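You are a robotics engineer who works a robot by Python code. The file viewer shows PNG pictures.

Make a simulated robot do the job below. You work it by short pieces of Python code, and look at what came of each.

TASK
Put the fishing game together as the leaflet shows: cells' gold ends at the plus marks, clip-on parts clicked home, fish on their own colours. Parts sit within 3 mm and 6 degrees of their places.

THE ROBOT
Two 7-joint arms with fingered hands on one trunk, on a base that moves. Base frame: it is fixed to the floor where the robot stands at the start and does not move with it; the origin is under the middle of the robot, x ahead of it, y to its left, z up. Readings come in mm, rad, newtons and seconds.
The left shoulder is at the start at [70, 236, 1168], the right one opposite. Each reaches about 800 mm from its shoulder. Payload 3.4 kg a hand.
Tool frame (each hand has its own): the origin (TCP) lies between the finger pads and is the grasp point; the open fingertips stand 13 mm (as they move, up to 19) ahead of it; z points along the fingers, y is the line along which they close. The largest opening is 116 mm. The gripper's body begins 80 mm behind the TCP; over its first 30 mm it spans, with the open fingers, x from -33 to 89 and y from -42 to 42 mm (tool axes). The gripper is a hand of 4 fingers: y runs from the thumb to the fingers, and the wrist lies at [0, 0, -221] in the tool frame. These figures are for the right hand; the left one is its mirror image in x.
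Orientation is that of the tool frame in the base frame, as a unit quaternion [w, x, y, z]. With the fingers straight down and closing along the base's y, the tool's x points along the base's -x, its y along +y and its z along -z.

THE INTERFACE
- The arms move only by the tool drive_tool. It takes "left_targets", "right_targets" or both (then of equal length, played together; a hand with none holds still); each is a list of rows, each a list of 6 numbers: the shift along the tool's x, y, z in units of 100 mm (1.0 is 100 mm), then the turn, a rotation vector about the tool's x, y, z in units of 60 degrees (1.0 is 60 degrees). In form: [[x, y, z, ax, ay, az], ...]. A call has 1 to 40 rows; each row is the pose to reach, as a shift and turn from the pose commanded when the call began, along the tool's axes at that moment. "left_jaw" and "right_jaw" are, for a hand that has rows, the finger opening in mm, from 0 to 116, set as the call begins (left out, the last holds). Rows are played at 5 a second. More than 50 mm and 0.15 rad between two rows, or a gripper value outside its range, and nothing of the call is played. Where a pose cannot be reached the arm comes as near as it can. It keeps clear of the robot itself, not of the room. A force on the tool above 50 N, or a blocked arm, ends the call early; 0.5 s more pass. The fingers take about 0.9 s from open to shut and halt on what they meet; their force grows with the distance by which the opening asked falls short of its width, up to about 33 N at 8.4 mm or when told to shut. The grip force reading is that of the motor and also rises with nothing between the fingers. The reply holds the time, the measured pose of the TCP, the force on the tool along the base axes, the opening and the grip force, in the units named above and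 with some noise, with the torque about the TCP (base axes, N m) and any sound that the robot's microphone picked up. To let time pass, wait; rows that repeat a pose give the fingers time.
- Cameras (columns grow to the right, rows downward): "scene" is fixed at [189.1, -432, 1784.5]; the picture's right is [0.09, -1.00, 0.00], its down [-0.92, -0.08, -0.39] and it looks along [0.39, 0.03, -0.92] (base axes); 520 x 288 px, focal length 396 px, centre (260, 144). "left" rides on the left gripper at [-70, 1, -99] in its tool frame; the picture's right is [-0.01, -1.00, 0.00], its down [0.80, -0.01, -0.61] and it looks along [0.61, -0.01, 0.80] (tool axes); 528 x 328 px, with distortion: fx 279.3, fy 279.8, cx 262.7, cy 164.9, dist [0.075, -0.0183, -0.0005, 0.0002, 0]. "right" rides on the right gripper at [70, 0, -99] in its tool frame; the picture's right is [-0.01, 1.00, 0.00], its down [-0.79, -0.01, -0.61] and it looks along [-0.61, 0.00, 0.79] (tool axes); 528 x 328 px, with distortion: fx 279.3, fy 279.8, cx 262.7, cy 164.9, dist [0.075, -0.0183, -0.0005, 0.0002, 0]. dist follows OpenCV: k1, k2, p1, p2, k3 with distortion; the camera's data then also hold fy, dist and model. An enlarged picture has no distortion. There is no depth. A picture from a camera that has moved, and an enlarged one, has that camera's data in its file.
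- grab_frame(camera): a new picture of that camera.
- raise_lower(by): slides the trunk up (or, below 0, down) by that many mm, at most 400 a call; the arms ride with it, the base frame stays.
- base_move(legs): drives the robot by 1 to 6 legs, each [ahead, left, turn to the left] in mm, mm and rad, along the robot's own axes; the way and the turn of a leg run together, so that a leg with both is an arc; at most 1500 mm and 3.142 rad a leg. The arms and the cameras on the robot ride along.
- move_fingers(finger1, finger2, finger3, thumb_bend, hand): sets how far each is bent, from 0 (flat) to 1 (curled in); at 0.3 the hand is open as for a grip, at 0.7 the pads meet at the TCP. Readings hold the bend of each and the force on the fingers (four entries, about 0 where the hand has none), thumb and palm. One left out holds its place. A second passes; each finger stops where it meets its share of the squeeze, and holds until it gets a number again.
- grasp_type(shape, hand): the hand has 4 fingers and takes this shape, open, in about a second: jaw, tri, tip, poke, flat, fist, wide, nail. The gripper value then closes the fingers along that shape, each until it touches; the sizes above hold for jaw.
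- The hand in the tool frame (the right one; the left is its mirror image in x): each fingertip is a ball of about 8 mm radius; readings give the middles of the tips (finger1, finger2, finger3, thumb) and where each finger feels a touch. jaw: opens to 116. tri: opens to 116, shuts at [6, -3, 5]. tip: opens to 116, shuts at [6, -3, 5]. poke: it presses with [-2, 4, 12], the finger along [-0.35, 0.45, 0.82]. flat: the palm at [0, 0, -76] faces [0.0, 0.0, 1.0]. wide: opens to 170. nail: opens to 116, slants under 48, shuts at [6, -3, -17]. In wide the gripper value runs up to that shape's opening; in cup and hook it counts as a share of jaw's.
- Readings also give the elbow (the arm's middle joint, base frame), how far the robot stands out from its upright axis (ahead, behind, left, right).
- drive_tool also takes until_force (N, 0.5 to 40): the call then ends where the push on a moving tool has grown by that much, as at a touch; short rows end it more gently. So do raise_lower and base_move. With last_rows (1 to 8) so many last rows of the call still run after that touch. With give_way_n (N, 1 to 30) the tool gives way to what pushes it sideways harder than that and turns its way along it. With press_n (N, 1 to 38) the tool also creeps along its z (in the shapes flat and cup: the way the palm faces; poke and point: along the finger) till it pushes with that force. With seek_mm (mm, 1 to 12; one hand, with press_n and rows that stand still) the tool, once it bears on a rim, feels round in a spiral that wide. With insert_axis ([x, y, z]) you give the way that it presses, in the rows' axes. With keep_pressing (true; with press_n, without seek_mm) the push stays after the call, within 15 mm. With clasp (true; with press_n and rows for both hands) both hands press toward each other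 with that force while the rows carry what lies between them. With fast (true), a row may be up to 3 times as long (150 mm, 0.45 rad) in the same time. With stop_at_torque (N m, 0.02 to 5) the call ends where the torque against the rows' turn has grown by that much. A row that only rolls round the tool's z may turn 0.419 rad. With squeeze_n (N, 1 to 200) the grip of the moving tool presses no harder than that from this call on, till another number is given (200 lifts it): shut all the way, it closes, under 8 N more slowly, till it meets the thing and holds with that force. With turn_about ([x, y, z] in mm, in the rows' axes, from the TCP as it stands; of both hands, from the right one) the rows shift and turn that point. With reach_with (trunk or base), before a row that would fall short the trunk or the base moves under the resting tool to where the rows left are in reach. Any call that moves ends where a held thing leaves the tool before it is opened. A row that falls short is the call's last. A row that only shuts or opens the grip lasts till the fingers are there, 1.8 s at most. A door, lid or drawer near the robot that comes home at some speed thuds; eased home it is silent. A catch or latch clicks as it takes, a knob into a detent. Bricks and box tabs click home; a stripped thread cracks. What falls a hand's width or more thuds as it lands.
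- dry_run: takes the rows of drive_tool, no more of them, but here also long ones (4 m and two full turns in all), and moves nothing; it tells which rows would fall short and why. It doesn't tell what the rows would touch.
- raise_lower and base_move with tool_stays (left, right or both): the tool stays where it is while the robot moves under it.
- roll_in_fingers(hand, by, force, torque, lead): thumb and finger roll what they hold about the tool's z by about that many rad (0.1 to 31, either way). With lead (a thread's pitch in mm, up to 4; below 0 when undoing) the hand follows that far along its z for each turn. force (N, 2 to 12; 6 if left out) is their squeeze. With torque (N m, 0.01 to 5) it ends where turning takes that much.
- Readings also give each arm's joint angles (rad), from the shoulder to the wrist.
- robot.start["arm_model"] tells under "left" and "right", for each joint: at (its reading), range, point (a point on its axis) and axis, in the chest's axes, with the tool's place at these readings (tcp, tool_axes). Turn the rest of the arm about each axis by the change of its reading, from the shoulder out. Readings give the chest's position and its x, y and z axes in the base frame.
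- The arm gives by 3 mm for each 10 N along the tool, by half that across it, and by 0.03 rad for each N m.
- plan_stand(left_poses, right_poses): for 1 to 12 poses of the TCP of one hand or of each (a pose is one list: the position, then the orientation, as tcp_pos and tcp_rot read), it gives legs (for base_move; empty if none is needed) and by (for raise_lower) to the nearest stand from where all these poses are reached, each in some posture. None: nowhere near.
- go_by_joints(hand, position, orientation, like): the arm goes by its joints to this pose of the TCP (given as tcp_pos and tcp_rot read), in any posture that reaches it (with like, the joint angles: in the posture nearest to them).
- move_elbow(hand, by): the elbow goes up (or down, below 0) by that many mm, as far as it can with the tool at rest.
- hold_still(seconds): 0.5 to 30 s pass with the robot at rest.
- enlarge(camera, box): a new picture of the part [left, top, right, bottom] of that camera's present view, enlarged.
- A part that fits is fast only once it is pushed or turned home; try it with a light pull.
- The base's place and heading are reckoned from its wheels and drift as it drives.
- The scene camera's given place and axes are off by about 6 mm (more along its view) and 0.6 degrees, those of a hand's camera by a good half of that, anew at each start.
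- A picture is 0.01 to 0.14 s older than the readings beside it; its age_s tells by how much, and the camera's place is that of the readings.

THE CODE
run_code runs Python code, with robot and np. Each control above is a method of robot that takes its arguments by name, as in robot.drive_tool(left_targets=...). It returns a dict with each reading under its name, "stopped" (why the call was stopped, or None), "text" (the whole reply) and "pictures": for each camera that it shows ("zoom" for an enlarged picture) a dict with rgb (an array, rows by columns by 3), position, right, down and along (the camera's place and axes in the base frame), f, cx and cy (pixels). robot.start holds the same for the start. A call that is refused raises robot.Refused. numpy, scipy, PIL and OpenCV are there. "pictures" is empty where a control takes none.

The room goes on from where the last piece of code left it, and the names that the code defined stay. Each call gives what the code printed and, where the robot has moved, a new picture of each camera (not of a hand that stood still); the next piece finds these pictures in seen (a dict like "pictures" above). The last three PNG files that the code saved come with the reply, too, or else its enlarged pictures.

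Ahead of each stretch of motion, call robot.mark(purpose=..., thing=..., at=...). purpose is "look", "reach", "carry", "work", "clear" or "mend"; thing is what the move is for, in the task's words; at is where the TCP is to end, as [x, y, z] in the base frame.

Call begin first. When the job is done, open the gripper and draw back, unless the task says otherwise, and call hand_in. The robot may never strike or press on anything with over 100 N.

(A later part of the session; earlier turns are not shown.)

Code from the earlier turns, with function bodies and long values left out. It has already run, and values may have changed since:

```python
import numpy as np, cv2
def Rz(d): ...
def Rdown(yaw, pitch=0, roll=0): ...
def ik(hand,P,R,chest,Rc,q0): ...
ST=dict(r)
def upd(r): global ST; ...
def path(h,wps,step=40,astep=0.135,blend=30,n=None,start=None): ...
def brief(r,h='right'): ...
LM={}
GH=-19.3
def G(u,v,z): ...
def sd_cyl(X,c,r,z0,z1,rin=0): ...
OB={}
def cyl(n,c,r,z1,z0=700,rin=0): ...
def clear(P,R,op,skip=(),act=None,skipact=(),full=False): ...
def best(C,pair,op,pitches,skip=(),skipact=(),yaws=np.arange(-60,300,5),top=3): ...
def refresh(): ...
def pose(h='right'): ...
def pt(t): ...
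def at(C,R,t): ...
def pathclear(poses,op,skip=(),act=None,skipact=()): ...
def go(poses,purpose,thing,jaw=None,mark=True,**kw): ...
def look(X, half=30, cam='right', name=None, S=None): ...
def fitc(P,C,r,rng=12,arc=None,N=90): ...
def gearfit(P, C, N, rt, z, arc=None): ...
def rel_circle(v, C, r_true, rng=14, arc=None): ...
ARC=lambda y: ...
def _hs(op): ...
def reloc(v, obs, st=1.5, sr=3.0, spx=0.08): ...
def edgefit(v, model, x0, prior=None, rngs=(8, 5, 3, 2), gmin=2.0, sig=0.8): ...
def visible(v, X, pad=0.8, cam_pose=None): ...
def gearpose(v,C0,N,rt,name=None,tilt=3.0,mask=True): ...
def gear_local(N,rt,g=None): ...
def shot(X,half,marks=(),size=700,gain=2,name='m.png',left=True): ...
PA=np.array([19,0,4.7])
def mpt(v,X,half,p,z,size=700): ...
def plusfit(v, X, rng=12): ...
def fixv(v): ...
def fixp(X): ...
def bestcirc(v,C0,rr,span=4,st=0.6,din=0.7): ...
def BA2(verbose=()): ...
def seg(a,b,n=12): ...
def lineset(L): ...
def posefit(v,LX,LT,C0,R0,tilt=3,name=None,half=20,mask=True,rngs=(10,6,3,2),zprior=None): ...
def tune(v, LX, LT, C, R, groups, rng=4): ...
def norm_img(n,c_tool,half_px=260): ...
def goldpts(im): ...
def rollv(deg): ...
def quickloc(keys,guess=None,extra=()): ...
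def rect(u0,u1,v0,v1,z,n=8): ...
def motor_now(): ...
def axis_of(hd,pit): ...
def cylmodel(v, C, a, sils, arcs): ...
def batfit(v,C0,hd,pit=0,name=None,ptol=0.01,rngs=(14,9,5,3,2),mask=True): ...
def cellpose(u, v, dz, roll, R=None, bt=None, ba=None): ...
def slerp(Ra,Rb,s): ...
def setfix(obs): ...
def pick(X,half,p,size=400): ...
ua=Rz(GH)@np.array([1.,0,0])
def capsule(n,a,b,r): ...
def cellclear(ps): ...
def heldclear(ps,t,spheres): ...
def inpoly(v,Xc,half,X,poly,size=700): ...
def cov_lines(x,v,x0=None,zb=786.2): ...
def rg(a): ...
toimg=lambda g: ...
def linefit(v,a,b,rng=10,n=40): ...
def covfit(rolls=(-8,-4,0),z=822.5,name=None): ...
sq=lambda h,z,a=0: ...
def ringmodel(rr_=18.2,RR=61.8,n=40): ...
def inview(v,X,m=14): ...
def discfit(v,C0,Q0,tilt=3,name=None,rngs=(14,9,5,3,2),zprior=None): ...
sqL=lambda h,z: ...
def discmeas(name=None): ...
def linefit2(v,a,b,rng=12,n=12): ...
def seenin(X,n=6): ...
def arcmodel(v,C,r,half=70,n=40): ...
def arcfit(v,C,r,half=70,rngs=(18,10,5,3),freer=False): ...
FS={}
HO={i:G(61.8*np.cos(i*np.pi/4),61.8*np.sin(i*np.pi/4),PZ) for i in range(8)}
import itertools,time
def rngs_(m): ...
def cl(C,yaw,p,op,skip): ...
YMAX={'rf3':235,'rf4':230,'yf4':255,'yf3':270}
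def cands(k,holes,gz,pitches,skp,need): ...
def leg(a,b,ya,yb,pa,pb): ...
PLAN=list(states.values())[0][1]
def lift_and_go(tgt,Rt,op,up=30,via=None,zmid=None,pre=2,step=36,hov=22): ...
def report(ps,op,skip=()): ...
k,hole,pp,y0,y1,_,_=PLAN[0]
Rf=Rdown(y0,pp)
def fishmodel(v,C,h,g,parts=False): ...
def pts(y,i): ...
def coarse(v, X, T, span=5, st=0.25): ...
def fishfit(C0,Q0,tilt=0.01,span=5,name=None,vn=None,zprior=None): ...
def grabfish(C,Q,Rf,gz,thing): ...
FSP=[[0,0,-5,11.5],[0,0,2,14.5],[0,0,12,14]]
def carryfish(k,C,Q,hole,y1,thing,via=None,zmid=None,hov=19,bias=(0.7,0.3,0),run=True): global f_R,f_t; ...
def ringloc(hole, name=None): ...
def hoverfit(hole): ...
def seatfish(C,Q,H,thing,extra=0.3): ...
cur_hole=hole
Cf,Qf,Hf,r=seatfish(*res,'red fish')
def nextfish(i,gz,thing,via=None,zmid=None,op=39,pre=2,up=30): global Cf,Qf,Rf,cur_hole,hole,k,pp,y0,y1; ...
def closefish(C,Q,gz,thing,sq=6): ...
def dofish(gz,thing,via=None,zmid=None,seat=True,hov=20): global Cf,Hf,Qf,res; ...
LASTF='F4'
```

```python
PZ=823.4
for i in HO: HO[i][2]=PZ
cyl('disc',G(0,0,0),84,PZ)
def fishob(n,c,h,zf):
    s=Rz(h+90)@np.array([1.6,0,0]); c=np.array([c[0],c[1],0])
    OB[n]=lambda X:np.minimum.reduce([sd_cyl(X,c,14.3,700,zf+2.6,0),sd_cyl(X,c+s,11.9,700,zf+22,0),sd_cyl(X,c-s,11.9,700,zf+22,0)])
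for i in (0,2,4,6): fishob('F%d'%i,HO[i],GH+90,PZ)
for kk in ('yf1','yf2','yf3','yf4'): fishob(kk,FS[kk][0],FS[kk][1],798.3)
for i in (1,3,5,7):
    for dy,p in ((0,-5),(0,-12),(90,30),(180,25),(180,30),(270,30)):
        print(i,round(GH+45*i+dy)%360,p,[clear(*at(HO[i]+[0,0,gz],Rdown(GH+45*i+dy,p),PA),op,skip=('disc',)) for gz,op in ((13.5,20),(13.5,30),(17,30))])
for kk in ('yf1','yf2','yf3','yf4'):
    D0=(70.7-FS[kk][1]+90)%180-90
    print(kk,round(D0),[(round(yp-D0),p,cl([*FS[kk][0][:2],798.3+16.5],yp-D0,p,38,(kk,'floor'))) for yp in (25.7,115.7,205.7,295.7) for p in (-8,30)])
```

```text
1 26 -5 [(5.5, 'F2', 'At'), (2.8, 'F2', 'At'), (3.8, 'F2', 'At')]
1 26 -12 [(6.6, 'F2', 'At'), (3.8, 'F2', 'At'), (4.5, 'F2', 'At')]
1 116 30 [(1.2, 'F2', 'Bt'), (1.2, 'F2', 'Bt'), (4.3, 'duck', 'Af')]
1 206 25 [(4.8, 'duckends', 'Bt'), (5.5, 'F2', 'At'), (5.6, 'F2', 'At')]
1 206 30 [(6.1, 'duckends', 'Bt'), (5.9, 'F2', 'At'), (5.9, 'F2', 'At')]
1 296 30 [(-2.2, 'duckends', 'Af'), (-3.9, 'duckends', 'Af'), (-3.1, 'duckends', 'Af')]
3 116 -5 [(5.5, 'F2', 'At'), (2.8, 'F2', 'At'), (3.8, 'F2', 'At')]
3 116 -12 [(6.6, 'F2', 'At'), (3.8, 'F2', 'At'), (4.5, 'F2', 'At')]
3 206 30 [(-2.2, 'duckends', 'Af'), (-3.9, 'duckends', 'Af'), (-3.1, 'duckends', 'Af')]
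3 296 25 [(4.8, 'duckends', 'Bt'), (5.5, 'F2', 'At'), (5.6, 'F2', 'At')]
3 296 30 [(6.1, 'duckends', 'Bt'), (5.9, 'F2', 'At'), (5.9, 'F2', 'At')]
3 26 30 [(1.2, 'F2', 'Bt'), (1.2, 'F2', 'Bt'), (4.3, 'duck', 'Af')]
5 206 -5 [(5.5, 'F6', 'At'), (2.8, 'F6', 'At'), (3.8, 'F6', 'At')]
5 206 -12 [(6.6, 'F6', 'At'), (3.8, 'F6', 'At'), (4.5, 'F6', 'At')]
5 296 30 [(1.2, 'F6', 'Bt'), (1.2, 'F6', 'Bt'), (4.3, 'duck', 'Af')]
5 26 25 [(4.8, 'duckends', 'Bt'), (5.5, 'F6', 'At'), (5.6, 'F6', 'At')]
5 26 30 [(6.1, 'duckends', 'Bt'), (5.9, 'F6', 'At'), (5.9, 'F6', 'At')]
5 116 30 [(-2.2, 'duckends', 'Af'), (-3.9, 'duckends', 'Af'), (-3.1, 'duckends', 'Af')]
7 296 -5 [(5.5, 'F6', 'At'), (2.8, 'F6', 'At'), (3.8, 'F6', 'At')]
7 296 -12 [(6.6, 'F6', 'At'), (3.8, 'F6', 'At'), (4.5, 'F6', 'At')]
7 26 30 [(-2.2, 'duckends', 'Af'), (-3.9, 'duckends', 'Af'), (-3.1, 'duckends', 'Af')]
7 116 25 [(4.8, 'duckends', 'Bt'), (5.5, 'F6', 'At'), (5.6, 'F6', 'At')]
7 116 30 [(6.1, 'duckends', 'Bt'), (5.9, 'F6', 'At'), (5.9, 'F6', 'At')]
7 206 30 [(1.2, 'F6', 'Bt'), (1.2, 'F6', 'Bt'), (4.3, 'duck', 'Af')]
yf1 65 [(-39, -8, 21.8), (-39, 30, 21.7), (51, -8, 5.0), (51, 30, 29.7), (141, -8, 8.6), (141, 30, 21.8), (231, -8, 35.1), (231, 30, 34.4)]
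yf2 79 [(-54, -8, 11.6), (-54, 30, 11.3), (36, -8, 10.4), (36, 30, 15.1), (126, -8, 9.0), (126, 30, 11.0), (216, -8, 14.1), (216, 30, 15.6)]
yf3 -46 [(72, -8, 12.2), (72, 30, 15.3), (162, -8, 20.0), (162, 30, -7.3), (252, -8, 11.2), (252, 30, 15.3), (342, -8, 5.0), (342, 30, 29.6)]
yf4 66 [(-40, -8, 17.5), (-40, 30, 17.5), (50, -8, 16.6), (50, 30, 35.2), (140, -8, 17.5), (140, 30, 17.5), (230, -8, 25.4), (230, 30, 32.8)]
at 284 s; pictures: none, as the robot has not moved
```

```python
PO=[(1,25.7,-10),(1,205.7,26),(3,115.7,-10),(3,295.7,26),(5,205.7,-10),(5,25.7,26),(7,295.7,-10),(7,115.7,26)]
CA={}
for kk in ('yf1','yf2','yf3','yf4'):
    D0=(70.7-FS[kk][1]+90)%180-90; CA[kk]=[]
    for D in (D0,D0-180*np.sign(D0)):
        for i,yp,p in PO:
            y_=yp-D
            if y_<10 or y_>YMAX.get(kk,290): continue
            c1=cl([*FS[kk][0][:2],798.3+16],y_,p,38,(kk,'floor'))
            if c1>=6: CA[kk].append((kk,i,p,y_,yp,c1))
RA=np.array([621,-540,800.]); RB_=np.array([658,-635,800.])
out=[]
for perm in itertools.permutations(CA):
    for combo in itertools.product(*[CA[kk] for kk in perm]):
        if len({c_[1] for c_ in combo})<4: continue
        pos,yw,p=HO[2],125,8; cost=0
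        for cd in combo:
            cost+=leg(pos,FS[cd[0]][0],yw,cd[3],p,cd[2])+leg(FS[cd[0]][0],HO[cd[1]],cd[3],cd[4],0,0); pos,yw,p=HO[cd[1]],cd[4],cd[2]
        cost+=min(leg(pos,RA,yw,265,p,40),leg(pos,RB_,yw,63,p,40),leg(pos,RA,yw,85,p,-40))
        out.append((cost,combo))
out.sort(key=lambda x:x[0])
for c_,combo in out[:4]: print(round(c_,1),[(s[0],s[1],s[2],round(s[3]),round(s[4]),s[5]) for s in combo])
```

```text
19.2 [('yf2', 5, -10, 126, 206, 7.5), ('yf4', 7, -10, 230, 296, 24.5), ('yf3', 1, 26, 252, 206, 14.9), ('yf1', 3, 26, 231, 296, 34.6)]
19.8 [('yf1', 5, -10, 141, 206, 7.7), ('yf4', 7, -10, 230, 296, 24.5), ('yf3', 1, 26, 252, 206, 14.9), ('yf2', 3, 26, 216, 296, 15.2)]
19.8 [('yf1', 1, 26, 141, 206, 21.5), ('yf3', 3, -10, 162, 116, 19.3), ('yf2', 5, -10, 126, 206, 7.5), ('yf4', 7, -10, 230, 296, 24.5)]
20.0 [('yf2', 5, -10, 126, 206, 7.5), ('yf4', 3, 26, 230, 296, 34.1), ('yf3', 1, 26, 252, 206, 14.9), ('yf1', 7, -10, 231, 296, 34.8)]
at 284 s; pictures: none, as the robot has not moved
```

```python
PLAN=list(PLAN[:4])+list(out[0][1])
def grabfish(C,Q,Rf,gz,thing):
    tg=C+[0,0,gz]-1.0*Rf[:,1]
    ps=path('right',[at(tg+[0,0,12],Rf,PA),at(tg,Rf,PA)],step=10,blend=5)
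    kw={} if ST['right_gripper_width']>36 else {'jaw':39}
    r=go(ps,'reach',thing,until_force=4,**kw)
    return fishfit(C,Q,name='m.png')
def nextfish(i,gz,thing,via=None,zmid=None,op=39,pre=2,up=30,hz=43):
    global k,hole,pp,y0,y1,Rf,Cf,Qf,cur_hole
    k,hole,pp,y0,y1=PLAN[i][:5]; cur_hole=hole
    c,h=FS[k]; tg=np.array([c[0],c[1],798.3+hz]); Rf=Rdown(y0,pp)
    ps=lift_and_go(tg,Rf,op,up=up,via=via,zmid=zmid,pre=pre)
    pc=pathclear(ps[pre+1:],op,skip=(LASTF,)); print(pc)
    if not(report(ps,op) and pc[0]>2): print('NOT RUN'); return
    go(ps,'reach',thing,jaw=op)
    Cf,Qf,e=fishfit(np.array([c[0],c[1],798.3]),Rz(h),span=6,name='h.png')
    if e<0.7 and np.linalg.norm(Cf-[c[0],c[1],798.3])<6: Cf,Qf,e=grabfish(Cf,Qf,Rf,gz,thing)
    else: print('CHECK FIT')
LASTF='F2'
nextfish(4,16,'yellow fish')
```

```text
(16.3, 'duckends', 'Af')
11 [(3.7, 'disc'), (4.9, 'disc'), (8.3, 'F2'), (23.9, 'F2'), (28.8, 'F2'), (51.0, 'F2'), (48.8, 'yf2'), (37.7, 'yf2'), (34.7, 'yf2'), (25.9, 'yf2'), (17.7, 'yf2')]
t 288.1 stop None P [ 563.58 -207.98  840.9 ] yaw/pitch/roll [126.38 -10.23   0.29] F [0.0, -0.3, 0.2] w 37.9 gf 0.1
  q [1.447, 0.017, -1.831, 1.906, -1.881, 1.515, 0.958] el [514.7, -471.0, 1129.7] tips [[19.0, 27.0, 4.3], [-18.8, 26.6, 4.8], [-19.2, -26.4, 5.6], [18.4, -26.9, 5.6]] ff [0.1, 0.0, 0.0, 0.0, 0.0, 0.0]
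  >> right joints allow a turn about the tool's z of: [2.269, -4.014]
  err [ 0.72  0.45 -1.73] [-0.36  0.09  0.06]
fish [-11.29 255.45 798.29] ypr [170.36  -0.    -0.02] e 0.38 n 150 PA-C [-1.17 -0.41 41.36]
t 289.7 stop None P [ 562.83 -206.26  816.73] yaw/pitch/roll [126.19  -9.98  -0.43] F [-0.4, 0.9, 0.6] w 37.9 gf 0.1
  q [1.405, 0.007, -1.883, 1.878, -1.939, 1.468, 0.967] el [510.4, -470.3, 1113.4] tips [[19.0, 27.0, 4.3], [-18.8, 26.6, 4.8], [-19.2, -26.4, 5.6], [18.4, -26.9, 5.6]] ff [0.0, 0.0, 0.0, 0.1, 0.0, 0.1]
  >> right joints allow a turn about the tool's z of: [2.443, -4.014]
  err [-0.55  0.43  1.12] [ 0.26 -0.33  0.  ]
fish [-10.7  255.24 799.03] ypr [170.36  -0.01  -0.06] e 0.41 n 150 PA-C [ 1.27 -0.66 16.36]
at 290 s; pictures: scene, right, h.png, m.png
```

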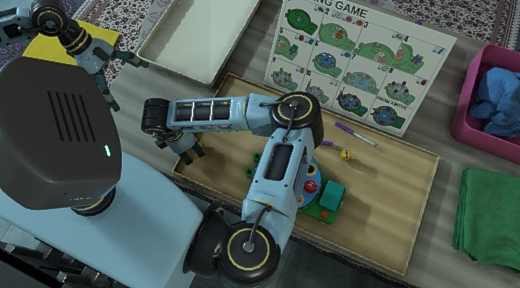

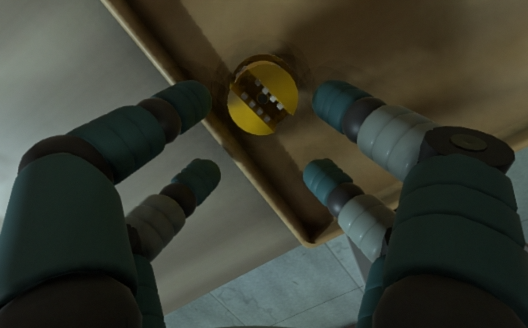

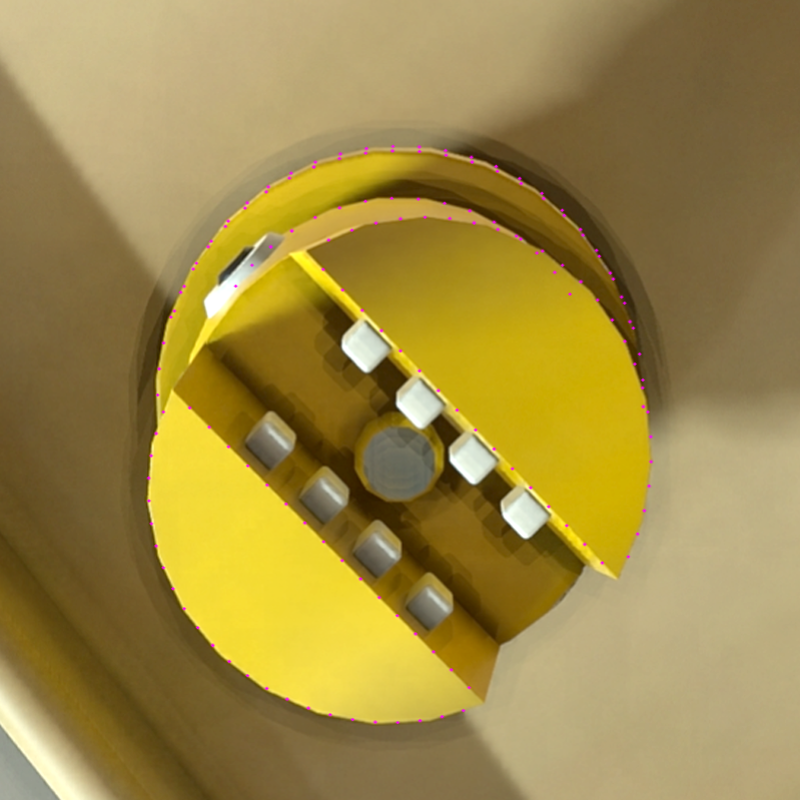

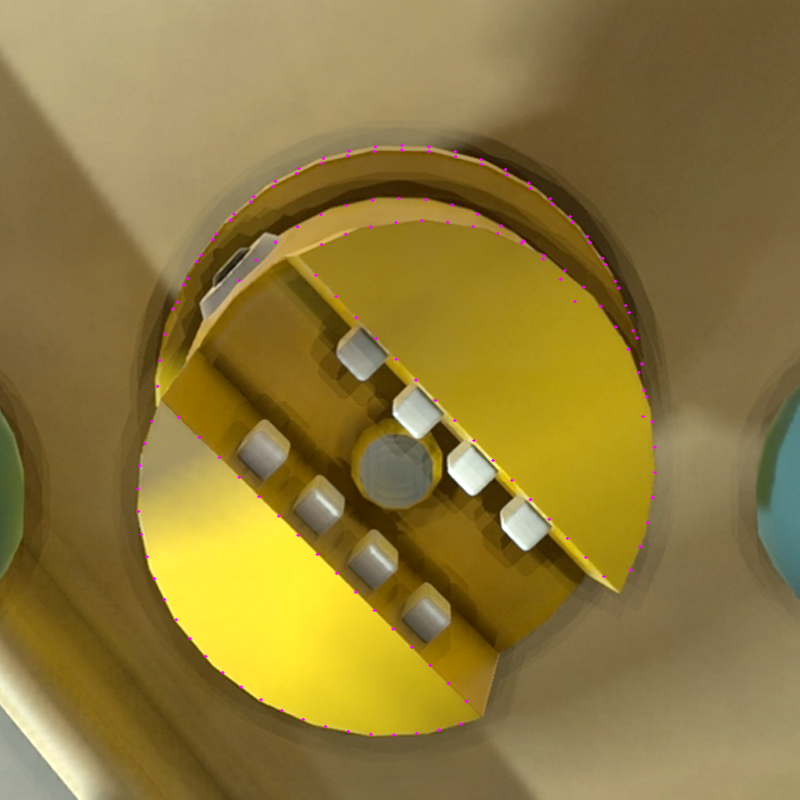

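```python
dofish(16,'yellow fish',via=G(-50,45,0),zmid=871,seat=False)
```

```text
t 291.5 stop None P [ 563.13 -206.11  815.8 ] yaw/pitch/roll [126.21 -10.02  -0.34] F [0.5, -0.1, 0.2] w 12.4 gf 0.1
  q [1.405, 0.009, -1.883, 1.874, -1.939, 1.464, 0.963] el [514.3, -471.0, 1114.4] tips [[19.0, 20.9, 4.0], [-19.2, 8.5, 5.2], [-18.9, -5.6, 6.2], [18.2, -19.1, 5.2]] ff [0.4, 0.1, 0.1, 0.0, 0.5, 0.0]
  >> right_touch: [[18.4, 14.2, 2.6], -, -, [17.3, -10.8, 3.4]]
  >> right joints allow a turn about the tool's z of: [2.443, -4.014]
  err [-0.62  0.88 -0.61] [-0.08  0.05  0.01]
ff [5.0, 0.0, 0.1, 0.1, 5.0, 0.0]
fish [-12.27 255.03 799.91] ypr [173.29   0.02   0.  ] e 0.36 n 124 PA-C [ 0.03 -2.05 14.57]
held [(14.0, 'floor'), (43.6, 'floor'), (49.6, 'floor'), (53.1, 'floor'), (50.2, 'hold2'), (36.0, 'hold2'), (28.7, 'F2'), (26.7, 'F2'), (19.4, 'F4'), (8.3, 'F4'), (8.0, 'F4'), (17.6, 'F4'), (13.5, 'disc'), (3.5, 'disc')] hand (11.7, 'rim0', 'Bt')
14 [(20.1, 'rim0'), (50.7, 'rim0'), (64.9, 'floor'), (68.4, 'floor'), (59.4, 'hold2'), (45.6, 'F2'), (35.8, 'F2'), (41.2, 'duckends'), (27.1, 'F4'), (24.1, 'F4'), (26.1, 'F4'), (26.4, 'F4'), (19.2, 'F4'), (13.4, 'F4')]
right hand would fall short: row 6, 7, 8, 9, 10, 11, 12, 13, 14 (row 6: joint 4 at its end (1 is at the shoulder); short by 4.0 mm and 0.017 rad; the last pose is in reach with the trunk moved by 100.0 mm; with reach_with the robot looks for a place from which the rows are in reach)
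right fingertips at the last pose, as now bent (base frame): [[454.0, -512.0, 859.0], [415.0, -516.0, 852.0], [410.0, -505.0, 852.0], [439.0, -480.0, 859.0]]
NOT RUN
at 292 s; pictures: scene, right, 2098_zoom.png, 2099_zoom.png, 2100_zoom.png
```

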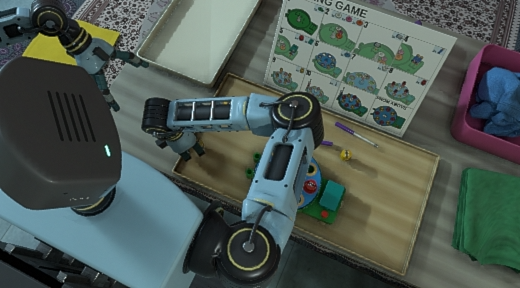

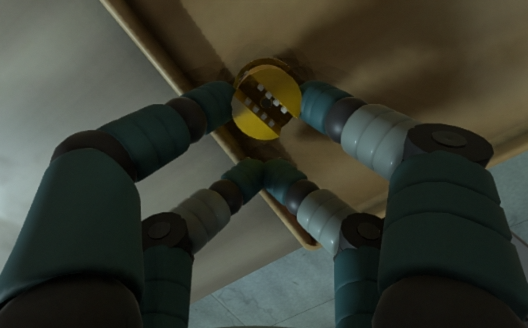

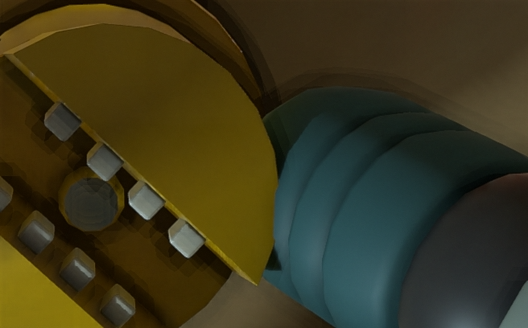

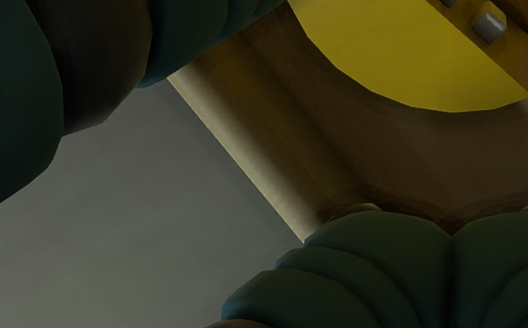

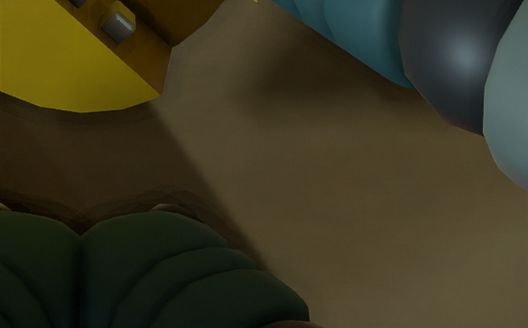

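```python
CH=np.array(ST['chest position']); RC=np.array(ST['chest axes']).T; q0=np.array(ST['right_joint angles']); print(CH,ST['trunk travel left (down, up)'])
P,R=pose(); f_t=R.T@(Cf-P); f_R=R.T@Qf
tests={'h5 hi':at(HO[5]+[0,0,48+15],Rdown(204,-10),PA),'mid':at(G(-50,20,886),Rdown(175,-10),PA),'h3 hi':at(HO[3]+[0,0,55],Rdown(296,26),PA),'h3b':at(HO[3]+[0,0,55],Rdown(116,-10),PA),'h7':at(HO[7]+[0,0,16],Rdown(296,-10),PA),'yf1':at(FS['yf1'][0]-[0,0,8],Rdown(231,26),PA),'yf3':at(FS['yf3'][0]-[0,0,8],Rdown(252,26),PA),'yf4':at(FS['yf4'][0]-[0,0,8],Rdown(230,-10),PA),
'rodA':at([620,-538,796],Rdown(265,42),PA),'rodB':at([658,-635,796],Rdown(63,42),PA),'h2':at(LM['hold2']+[0,0,55],Rdown(70,-48),PA),'h1':at(LM['hold1']+[0,0,55],Rdown(70,-48),PA)}
for dz in (0,70,110,150):
    o=[]
    for n,(P_,R_) in tests.items():
        q,e,el=ik('right',P_,R_,CH+[0,0,dz],RC,np.array([1.3,0.9,-1.7,2.0,-1.7,1.4,np.radians(135-(np.degrees(np.arctan2(-R_[1,0],-R_[0,0]))%360))]))
        o.append('%s q4 %.2f q6 %.2f q7 %.2f e %.0f'%(n,q[3],q[5],q[6],e))
    print(dz,o)
```

```text
[ 268.8 -155.  1167.2] [-676.0, 264.0]
0 ['h5 hi q4 2.50 q6 1.27 q7 -1.58 e 30', 'mid q4 2.50 q6 1.02 q7 -0.46 e 51', 'h3 hi q4 2.50 q6 0.41 q7 -1.92 e 19', 'h3b q4 2.50 q6 0.68 q7 1.03 e 18', 'h7 q4 2.08 q6 1.13 q7 -2.99 e 26', 'yf1 q4 0.82 q6 1.77 q7 -1.73 e 0', 'yf3 q4 1.31 q6 1.62 q7 -2.15 e 0', 'yf4 q4 1.75 q6 1.11 q7 -2.36 e 0', 'rodA q4 1.70 q6 1.74 q7 -2.10 e 0', 'rodB q4 1.02 q6 1.24 q7 -0.08 e 0', 'h2 q4 1.77 q6 2.00 q7 1.82 e 0', 'h1 q4 1.63 q6 2.00 q7 1.65 e 0']
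70 ['h5 hi q4 2.50 q6 1.02 q7 -1.42 e 8', 'mid q4 2.50 q6 1.15 q7 -0.35 e 28', 'h3 hi q4 2.48 q6 1.79 q7 -2.16 e 0', 'h3b q4 2.48 q6 1.56 q7 0.87 e 0', 'h7 q4 1.96 q6 0.81 q7 -2.99 e 23', 'yf1 q4 0.48 q6 1.63 q7 -1.87 e 0', 'yf3 q4 1.14 q6 1.50 q7 -2.17 e 0', 'yf4 q4 1.61 q6 0.95 q7 -2.40 e 0', 'rodA q4 1.51 q6 1.61 q7 -2.08 e 0', 'rodB q4 0.71 q6 1.25 q7 -0.27 e 0', 'h2 q4 1.61 q6 2.00 q7 1.75 e 0', 'h1 q4 1.46 q6 1.98 q7 1.58 e 0']
110 ['h5 hi q4 2.45 q6 0.92 q7 -1.30 e 0', 'mid q4 2.50 q6 1.18 q7 -0.34 e 6', 'h3 hi q4 2.38 q6 1.72 q7 -2.16 e 0', 'h3b q4 2.38 q6 1.49 q7 0.86 e 0', 'h7 q4 1.86 q6 0.71 q7 -2.99 e 22', 'yf1 q4 0.40 q6 1.59 q7 -1.92 e 9', 'yf3 q4 0.99 q6 1.42 q7 -2.20 e 0', 'yf4 q4 1.50 q6 0.86 q7 -2.43 e 0', 'rodA q4 1.36 q6 1.53 q7 -2.08 e 0', 'rodB q4 0.20 q6 1.33 q7 -0.52 e 1', 'h2 q4 1.48 q6 1.96 q7 1.70 e 0', 'h1 q4 1.33 q6 1.92 q7 1.54 e 0']
150 ['h5 hi q4 2.33 q6 0.84 q7 -1.22 e 0', 'mid q4 2.41 q6 1.13 q7 -0.32 e 0', 'h3 hi q4 2.26 q6 1.65 q7 -2.16 e 0', 'h3b q4 2.27 q6 1.42 q7 0.86 e 0', 'h7 q4 1.76 q6 0.62 q7 -2.99 e 21', 'yf1 q4 0.35 q6 1.48 q7 -1.93 e 20', 'yf3 q4 0.79 q6 1.33 q7 -2.26 e 0', 'yf4 q4 1.37 q6 0.79 q7 -2.49 e 0', 'rodA q4 1.19 q6 1.44 q7 -2.09 e 0', 'rodB q4 0.20 q6 1.23 q7 -0.55 e 16', 'h2 q4 1.34 q6 1.89 q7 1.64 e 0', 'h1 q4 1.17 q6 1.85 q7 1.49 e 0']
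at 292 s; pictures: none, as the robot has not moved
```

```python
dz=115
for n,(P_,R_) in {'yf4':at(FS['yf4'][0]-[0,0,8],Rdown(140,26),PA),'yf3':at(FS['yf3'][0]-[0,0,8],Rdown(162,-10),PA),'yf1':at(FS['yf1'][0]-[0,0,8],Rdown(51,26),PA),'h1':at(HO[1]+[0,0,16],Rdown(206,26),PA),'h7':at(HO[7]+[0,0,16],Rdown(116,26),PA),'mid':at(G(-42,20,886),Rdown(175,-10),PA)}.items():
    q,e,el=ik('right',P_,R_,CH+[0,0,dz],RC,np.array([1.3,0.9,-1.7,2.0,-1.7,1.4,np.radians(135-(np.degrees(np.arctan2(-R_[1,0],-R_[0,0]))%360))])); print(n,q,round(e,1))
P,R=pose()
robot.mark(purpose='carry',thing='yellow fish',at=[round(float(x),1) for x in P+[0,0,dz]])
r=upd(robot.raise_lower(by=dz)); refresh(); brief(r)
OB['lefthand_old']=OB['lefthand']; _lh=OB.pop('lefthand_old'); TRZ=[dz]; OB['lefthand']=lambda X:_lh(X-np.array([0,0,TRZ[0]]))
P,R=pose(); Cf,Qf,e=fishfit(P+R@f_t,R@f_R,tilt=4,span=3)
f_t=R.T@(Cf-P); f_R=R.T@Qf
Rh=min([Rz(GH+90+a)@f_R.T for a in (0,180)],key=lambda Rr:abs((np.degrees(np.arctan2(-Rr[1,0],-Rr[0,0]))-y1+180)%360-180))
tg=HO[5]+[0,0,21]+0.7*ua
ps=path('right',[at(G(-38,70,878),slerp(R,Rh,0.65),f_t),at([tg[0],tg[1],870],slerp(R,Rh,0.99),f_t),at(tg,Rh,f_t)],step=34,blend=24)
hc=heldclear(ps,f_t,FSP); pc=pathclear(ps,(20,0)); print(hc,pc)
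if report(ps,(20,0)) and min(hc)[0]>2 and pc[0]>4:
    go(ps,'carry','yellow fish'); res=hoverfit(5)
```

```text
yf4 [ 1.07  0.72 -1.59  0.94 -1.42  1.45 -1.05] 0.0
yf3 [ 1.15  0.6  -1.78  1.46 -2.07  1.   -0.55] 0.0
yf1 [ 1.03  0.35 -1.67  1.4  -2.    0.77  1.46] 0.0
h1 [ 1.21  0.55 -1.84  1.6  -1.76  1.56 -1.23] 0.0
h7 [ 1.06  1.06 -1.65  1.64 -1.4   1.18 -0.34] 0.0
mid [ 1.05  1.25 -1.89  2.5  -2.53  1.18 -0.36] 0.0
t 294.1 stop None P [ 564.73 -207.61  931.2 ] yaw/pitch/roll [126.26 -10.01  -0.36] F [0.8, -0.2, 0.0] w 10.9 gf 6.0
  q [1.407, 0.007, -1.887, 1.874, -1.939, 1.463, 0.965] el [513.0, -470.7, 1231.2] tips [[18.5, 20.5, 4.1], [-19.0, 6.5, 5.3], [-18.5, -5.4, 5.0], [18.3, -15.7, 3.4]] ff [5.2, 0.1, 0.0, 0.0, 5.3, 0.1]
  >> right_touch: [[18.5, 13.8, 3.8], -, -, [17.8, -10.2, 2.1]]
fish [-10.22 254.39 914.95] ypr [173.55   0.3   -0.56] e 0.34 n 123 PA-C [-0.07 -1.84 14.92]
[(108.1, 'rim0'), (104.1, 'floor'), (99.0, 'floor'), (83.4, 'hold2'), (64.8, 'F2'), (44.4, 'F2'), (29.4, 'F2'), (25.4, 'F2'), (20.2, 'F4'), (12.2, 'F4'), (19.9, 'F4'), (13.9, 'disc'), (4.5, 'disc')] (14.2, 'F4', 'At')
13 [(100.3, 'lefthand'), (118.8, 'rim0'), (113.3, 'rim3'), (91.4, 'F2'), (70.0, 'F2'), (53.7, 'F2'), (44.4, 'F2'), (33.1, 'duckends'), (23.5, 'duckhead'), (21.8, 'duckhead'), (29.7, 'F4'), (20.0, 'F4'), (14.2, 'F4')]
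t 297.2 stop None P [ 423.79 -502.36  859.75] yaw/pitch/roll [-156.55  -10.06   -0.06] F [-0.5, 0.1, -0.4] w 9.7 gf 6.1
  q [1.494, 1.485, -2.396, 2.374, -2.4, 0.836, -1.157] el [197.6, -670.4, 1258.6] tips [[18.5, 20.5, 4.1], [-19.0, 6.5, 5.3], [-18.5, -5.4, 5.0], [17.7, -17.7, 5.4]] ff [4.6, 0.1, 0.0, 0.0, 4.7, 0.0]
  >> right_touch: [[18.0, 14.1, 4.7], -, -, [17.5, -11.0, 4.5]]
  >> right joints allow a turn about the tool's z of: [4.189, -1.745]
  err [-2.84 -1.55 -0.8 ] [ 0.22  0.27 -0.02]
fish [-44.85 -45.71 843.66] ypr [-107.64   -0.53    0.95] e 0.47 n 128 PA-C [ 0.48 -1.93 14.78]
ring off [-0.42 -1.48 -0.1 ] -0.66 e 0.23 n 68 peg bottom - hole [-0.53 -0.63  8.36]
at 297 s; pictures: scene, right, left, m.png
```

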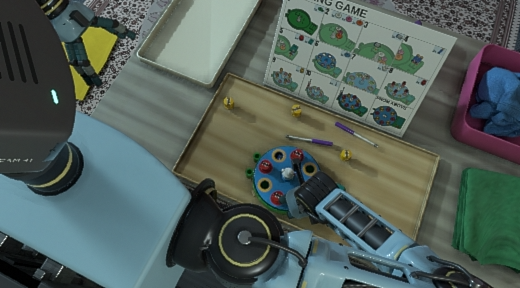

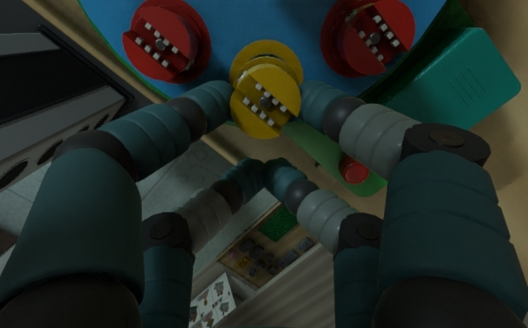

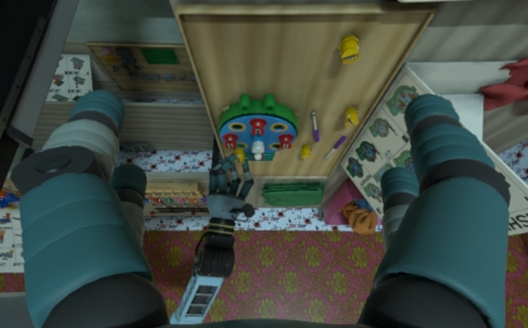

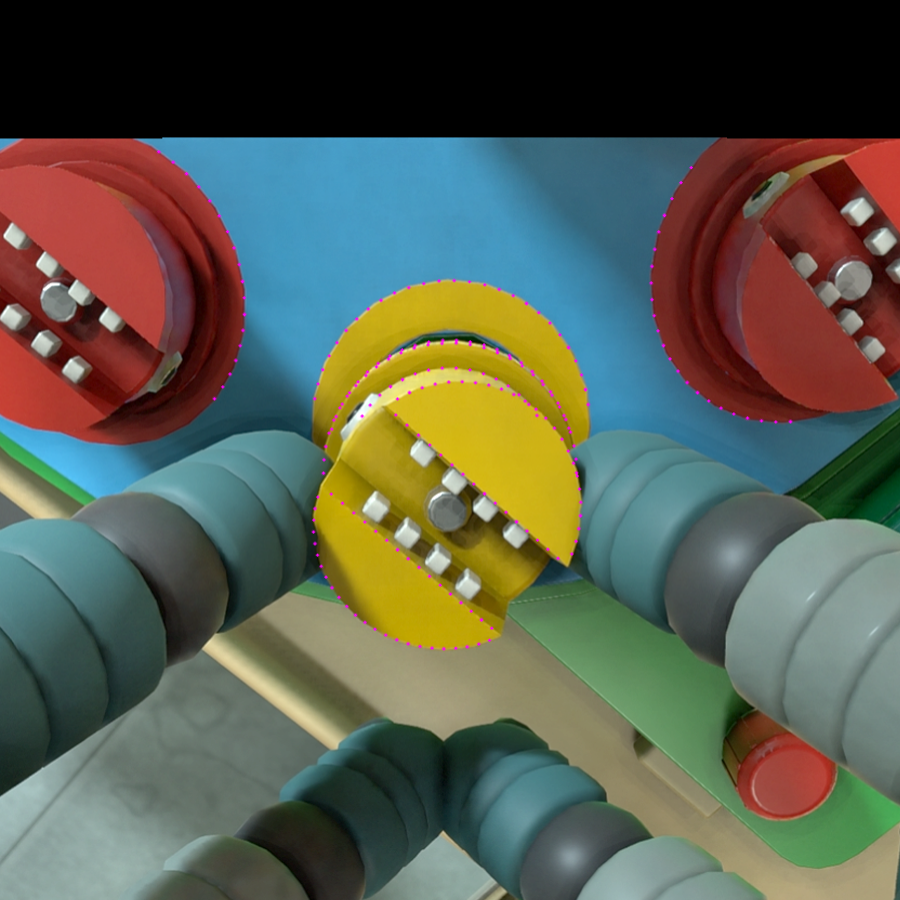

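```python
cur_hole=5
Cf,Qf,Hf,r=seatfish(*res,'yellow fish',extra=0.0)
P,R=pose(); sh=((Cf-pt(PA))@R[:,1])*R[:,1]; print(sh)
for op in (29,31,33): print(op,clear(P+sh-(Hf-HO[5]),R,op,skip=('disc',),full=True)[:2])
```

```text
t 299.2 stop None P [ 426.86 -501.95  839.84] yaw/pitch/roll [-158.14   -9.65   -0.61] F [0.0, 0.1, -0.7] w 9.7 gf 6.1
  q [1.192, 1.431, -2.135, 2.302, -2.424, 0.812, -1.11] el [210.4, -671.8, 1247.5] tips [[18.5, 20.5, 4.1], [-19.0, 6.5, 5.3], [-18.5, -5.4, 5.0], [17.7, -17.7, 5.4]] ff [4.7, 0.0, 0.0, 0.0, 4.7, 0.0]
  >> right_touch: [[19.0, 13.9, 3.9], -, -, [17.5, -10.9, 3.5]]
  >> right joints allow a turn about the tool's z of: [4.189, -1.92]
  err [ 2.24 -0.24  0.33] [-0.23  0.08  0.16]
fish [-41.93 -44.57 824.01] ypr [-109.19   -0.      0.26] e 0.4 n 127 PA-C [ 0.49 -1.72 14.38]
ring off [ 0.83 -0.9   0.03] e 0.24 n 57 collar - hole [0.94 0.03 0.57]
[ 0.7  -1.73 -0.02]
29 [(4.7, 'F4', 'At'), (4.8, 'F6', 'At')]
31 [(4.1, 'F4', 'At'), (4.4, 'F6', 'At')]
33 [(3.5, 'F4', 'At'), (4.0, 'F6', 'At')]
at 299 s; pictures: scene, right, m.png
```

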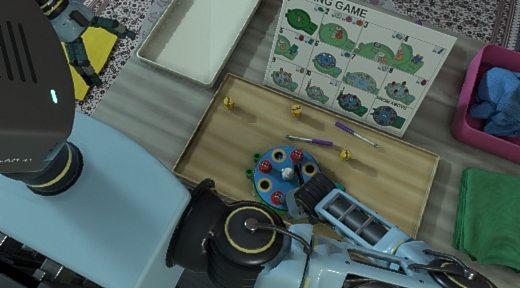

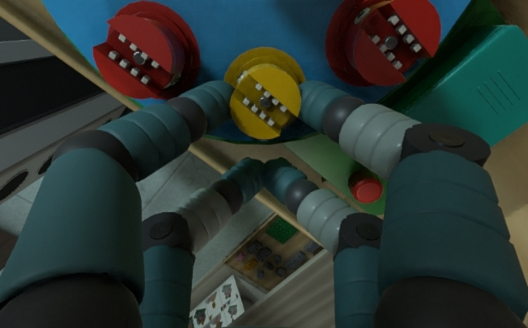

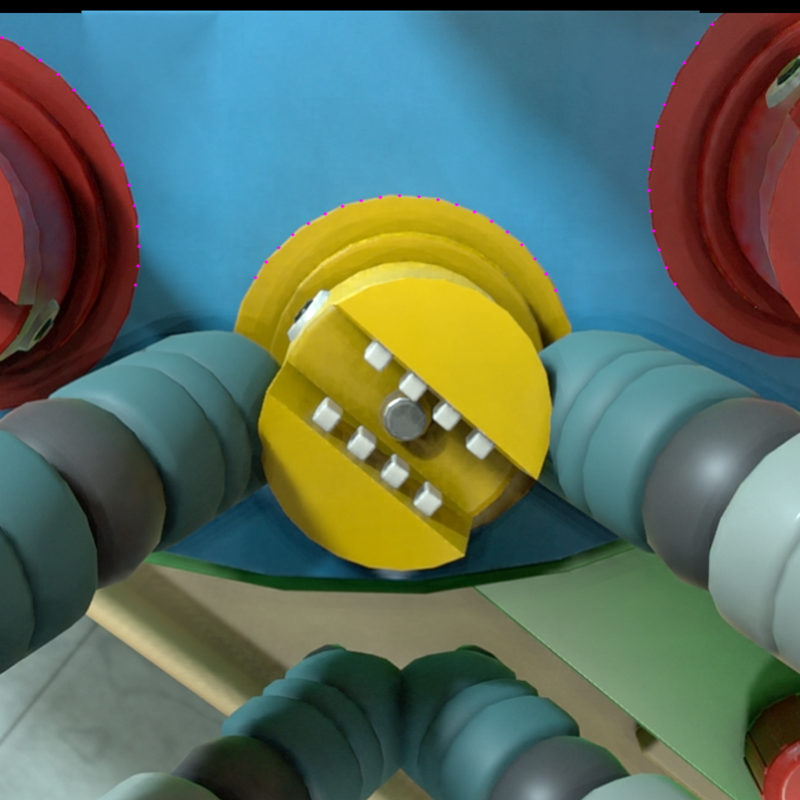

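```python
def lift_and_go(tgt,Rt,op,up=30,via=None,zmid=None,pre=2,step=36,hov=22):
    P,R=pose(); A0=pt(PA); sh=SH[0]
    w0=(P+sh+[0,0,1.5],R); w1=at(A0+sh+[0,0,up+12],R,PA); w3=at(tgt+[0,0,hov],slerp(R,Rt,0.97),PA)
    zm=zmid or max(A0[2]+up+12,tgt[2]+hov)
    m=(A0+tgt)/2 if via is None else np.array(via,float); m=np.array([m[0],m[1],zm])
    return [(P+sh*0.4+[0,0,0.3],R),w0][2-pre:]+path('right',[w1,at(m,slerp(R,Rt,0.55),PA),w3,at(tgt,Rt,PA)],step=step,start=w0,blend=20)
def setsh():
    P,R=pose(); SH[0]=0.8*((Cf-pt(PA))@R[:,1])*R[:,1]
SH=[np.zeros(3)]; setsh()
def mk(kk,i,p,yp):
    D=(70.7-FS[kk][1]+90)%180-90; return (kk,i,p,yp-D,yp)
PLAN=PLAN[:5]+[mk('yf4',1,26,205.7),mk('yf3',3,-10,115.7),mk('yf1',7,26,115.7)]; print(PLAN[5:])
fishob('F5',HO[5],GH+90,PZ); LASTF='F5'
nextfish(5,16,'yellow fish',op=33,hz=42)
```

```text
[('yf4', 1, 26, np.float64(139.76120282951644), 205.7), ('yf3', 3, -10, np.float64(161.80265698497914), 115.7), ('yf1', 7, 26, np.float64(50.944204023834814), 115.7)]
(6.4, 'F6', 'At')
15 [(2.8, 'F5'), (1.9, 'F5'), (7.1, 'F5'), (24.1, 'F6'), (25.3, 'F6'), (17.2, 'duckends'), (18.7, 'duckends'), (26.4, 'duckends'), (33.4, 'F6'), (33.9, 'F6'), (40.6, 'F6'), (43.2, 'yf4'), (35.4, 'yf4'), (24.0, 'yf4'), (15.3, 'yf4')]
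t 303.3 stop None P [ 568.24 -607.63  853.21] yaw/pitch/roll [139.94  26.13  -0.29] F [-0.7, 0.4, -0.3] w 33.2 gf 0.1
  q [1.278, 0.782, -1.88, 1.084, -1.232, 1.389, -1.004] el [387.1, -634.7, 1212.0] tips [[18.8, 24.1, 4.1], [-19.2, 23.8, 5.3], [-19.2, -24.2, 5.4], [18.8, -25.0, 4.1]] ff [0.0, 0.1, 0.0, 0.0, 0.1, 0.0]
  >> right joints allow a turn about the tool's z of: [4.189, -1.92]
  err [0.3  0.83 0.36] [ 0.29 -0.07  0.05]
fish [ 126.53 -116.91  797.87] ypr [ 5.46 -0.   -0.  ] e 0.3 n 130 PA-C [ 2.84 -1.2  42.75]
t 305.0 stop None P [ 569.46 -609.52  827.71] yaw/pitch/roll [139.34  25.75   0.24] F [-0.6, 0.0, -0.5] w 38.6 gf 0.1
  q [1.22, 0.723, -1.878, 0.981, -1.229, 1.354, -1.04] el [391.6, -621.7, 1194.7] tips [[18.8, 27.1, 5.0], [-19.5, 26.5, 4.6], [-19.4, -27.1, 5.1], [18.2, -27.0, 4.1]] ff [0.0, 0.1, 0.0, 0.0, 0.0, 0.0]
  >> right joints allow a turn about the tool's z of: [4.189, -1.92]
  err [-0.85  0.02  1.28] [-0.33 -0.05 -0.32]
fish [ 126.92 -117.17  798.24] ypr [ 5.53 -0.01 -0.01] e 0.28 n 150 PA-C [ 1.06 -0.42 16.98]
at 305 s; pictures: scene, right, h.png, m.png
```

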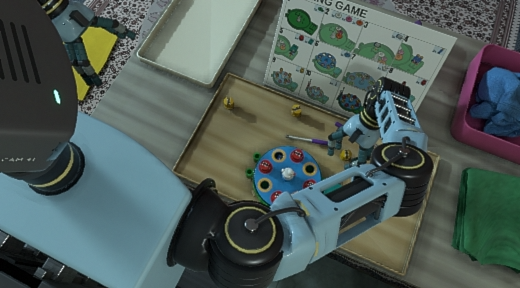

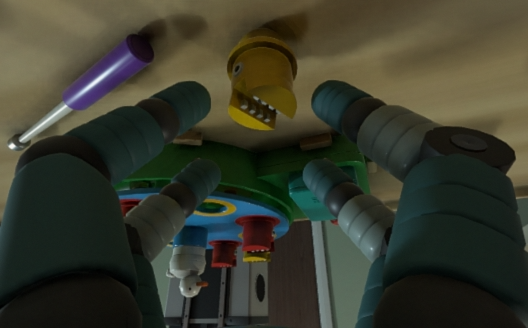

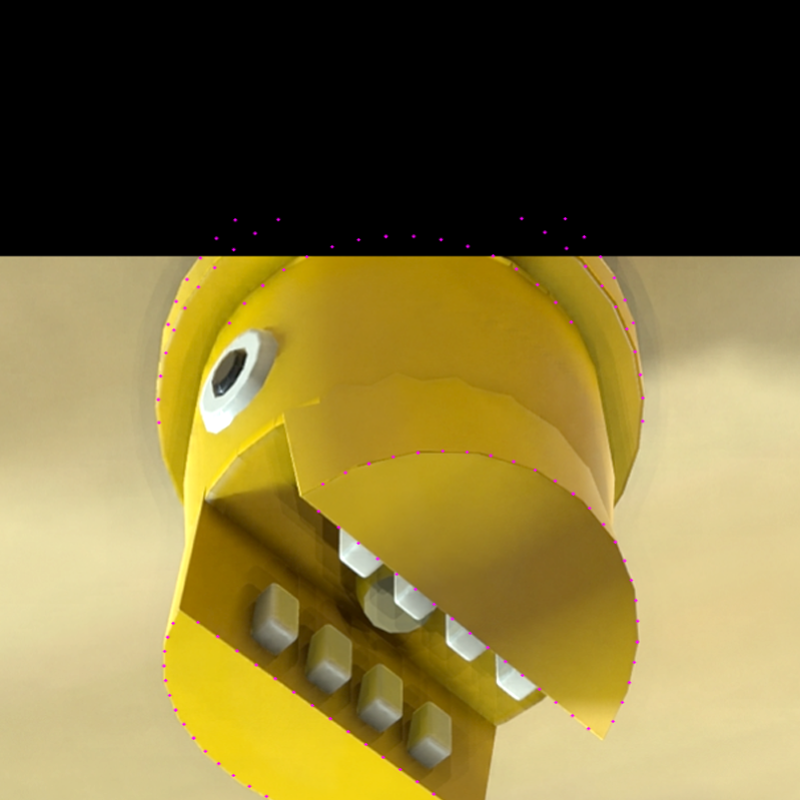

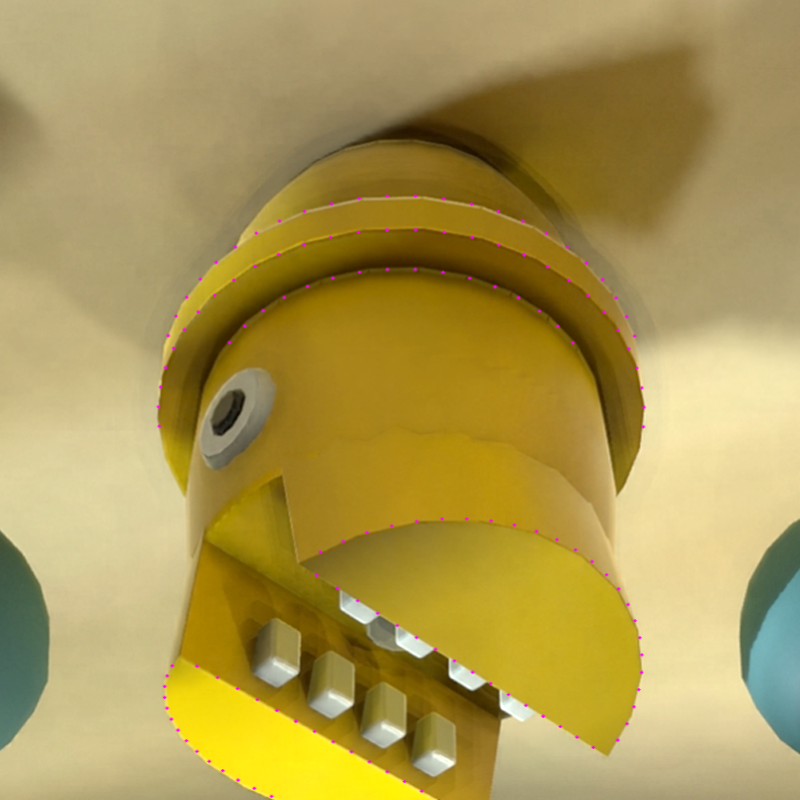

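```python
look(np.array([621,-520,792.]),85,name='R86',S=5); look(np.array([640,-580,792.]),150,'left',name='L14',S=6)
dofish(15,'yellow fish',via=G(92,5,0),zmid=869,seat=False,hov=21)
```

```text
t 306.8 stop None P [ 570.19 -609.14  825.47] yaw/pitch/roll [139.35  25.79   0.18] F [0.2, 0.1, 0.0] w 13.7 gf 1.1
  q [1.213, 0.712, -1.876, 0.962, -1.227, 1.354, -1.049] el [395.9, -622.0, 1197.4] tips [[19.3, 19.0, 4.2], [-18.8, 8.0, 5.3], [-19.2, -5.5, 5.4], [18.6, -18.9, 4.4]] ff [1.4, 0.0, 0.1, 0.0, 1.3, 0.1]
  >> right_touch: [[18.9, 12.7, 4.0], -, -, [16.9, -11.5, 4.4]]
  >> right joints allow a turn about the tool's z of: [4.189, -1.92]
  err [-0.34  0.61 -0.46] [ 0.06 -0.01 -0.01]
ff [4.9, 0.0, 0.1, 0.1, 5.1, 0.1]
fish [ 126.06 -116.25  798.85] ypr [ 6.02  1.05 -1.11] e 0.38 n 133 PA-C [-0.43 -0.58 14.12]
held [(12.9, 'floor'), (42.2, 'floor'), (45.6, 'rodA'), (37.7, 'disc'), (26.3, 'F0'), (12.2, 'F0'), (8.5, 'F0'), (10.7, 'F0'), (17.6, 'F0'), (14.5, 'disc'), (4.5, 'disc')] hand (4.6, 'duckends', 'Bt')
11 [(33.7, 'rodA'), (55.8, 'rodA'), (56.9, 'disc'), (46.4, 'F0'), (31.8, 'F0'), (31.5, 'F0'), (29.6, 'F0'), (26.2, 'F0'), (21.6, 'duckends'), (10.6, 'duckends'), (4.6, 'duckends')]
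t 310.1 stop None P [ 545.43 -446.62  870.42] yaw/pitch/roll [-155.15   25.85   -1.55] F [0.9, -0.2, 0.2] w 10.4 gf 6.4
  q [1.374, 0.525, -1.997, 1.641, -1.599, 1.473, -1.199] el [440.5, -592.7, 1222.6] tips [[19.1, 18.3, 4.1], [-18.7, 8.0, 4.6], [-18.8, -3.7, 5.3], [19.0, -17.1, 4.5]] ff [5.3, 0.0, 0.0, 0.1, 5.3, 0.0]
  >> right_touch: [[18.5, 12.4, 4.1], -, -, [17.9, -12.0, 5.1]]
  >> right joints allow a turn about the tool's z of: [4.189, -1.745]
  err [ 1.92  0.41 -0.63] [0.03 0.01 0.08]
fish [ 45.99  44.63 843.79] ypr [70.67  0.03 -0.22] e 0.62 n 132 PA-C [-0.79 -0.45 14.12]
ring off [ 2.26  0.94 -0.5 ] -0.58 e 0.26 n 93 peg bottom - hole [ 0.07 -0.02  8.89]
at 310 s; pictures: scene, right, m.png, h.png
```

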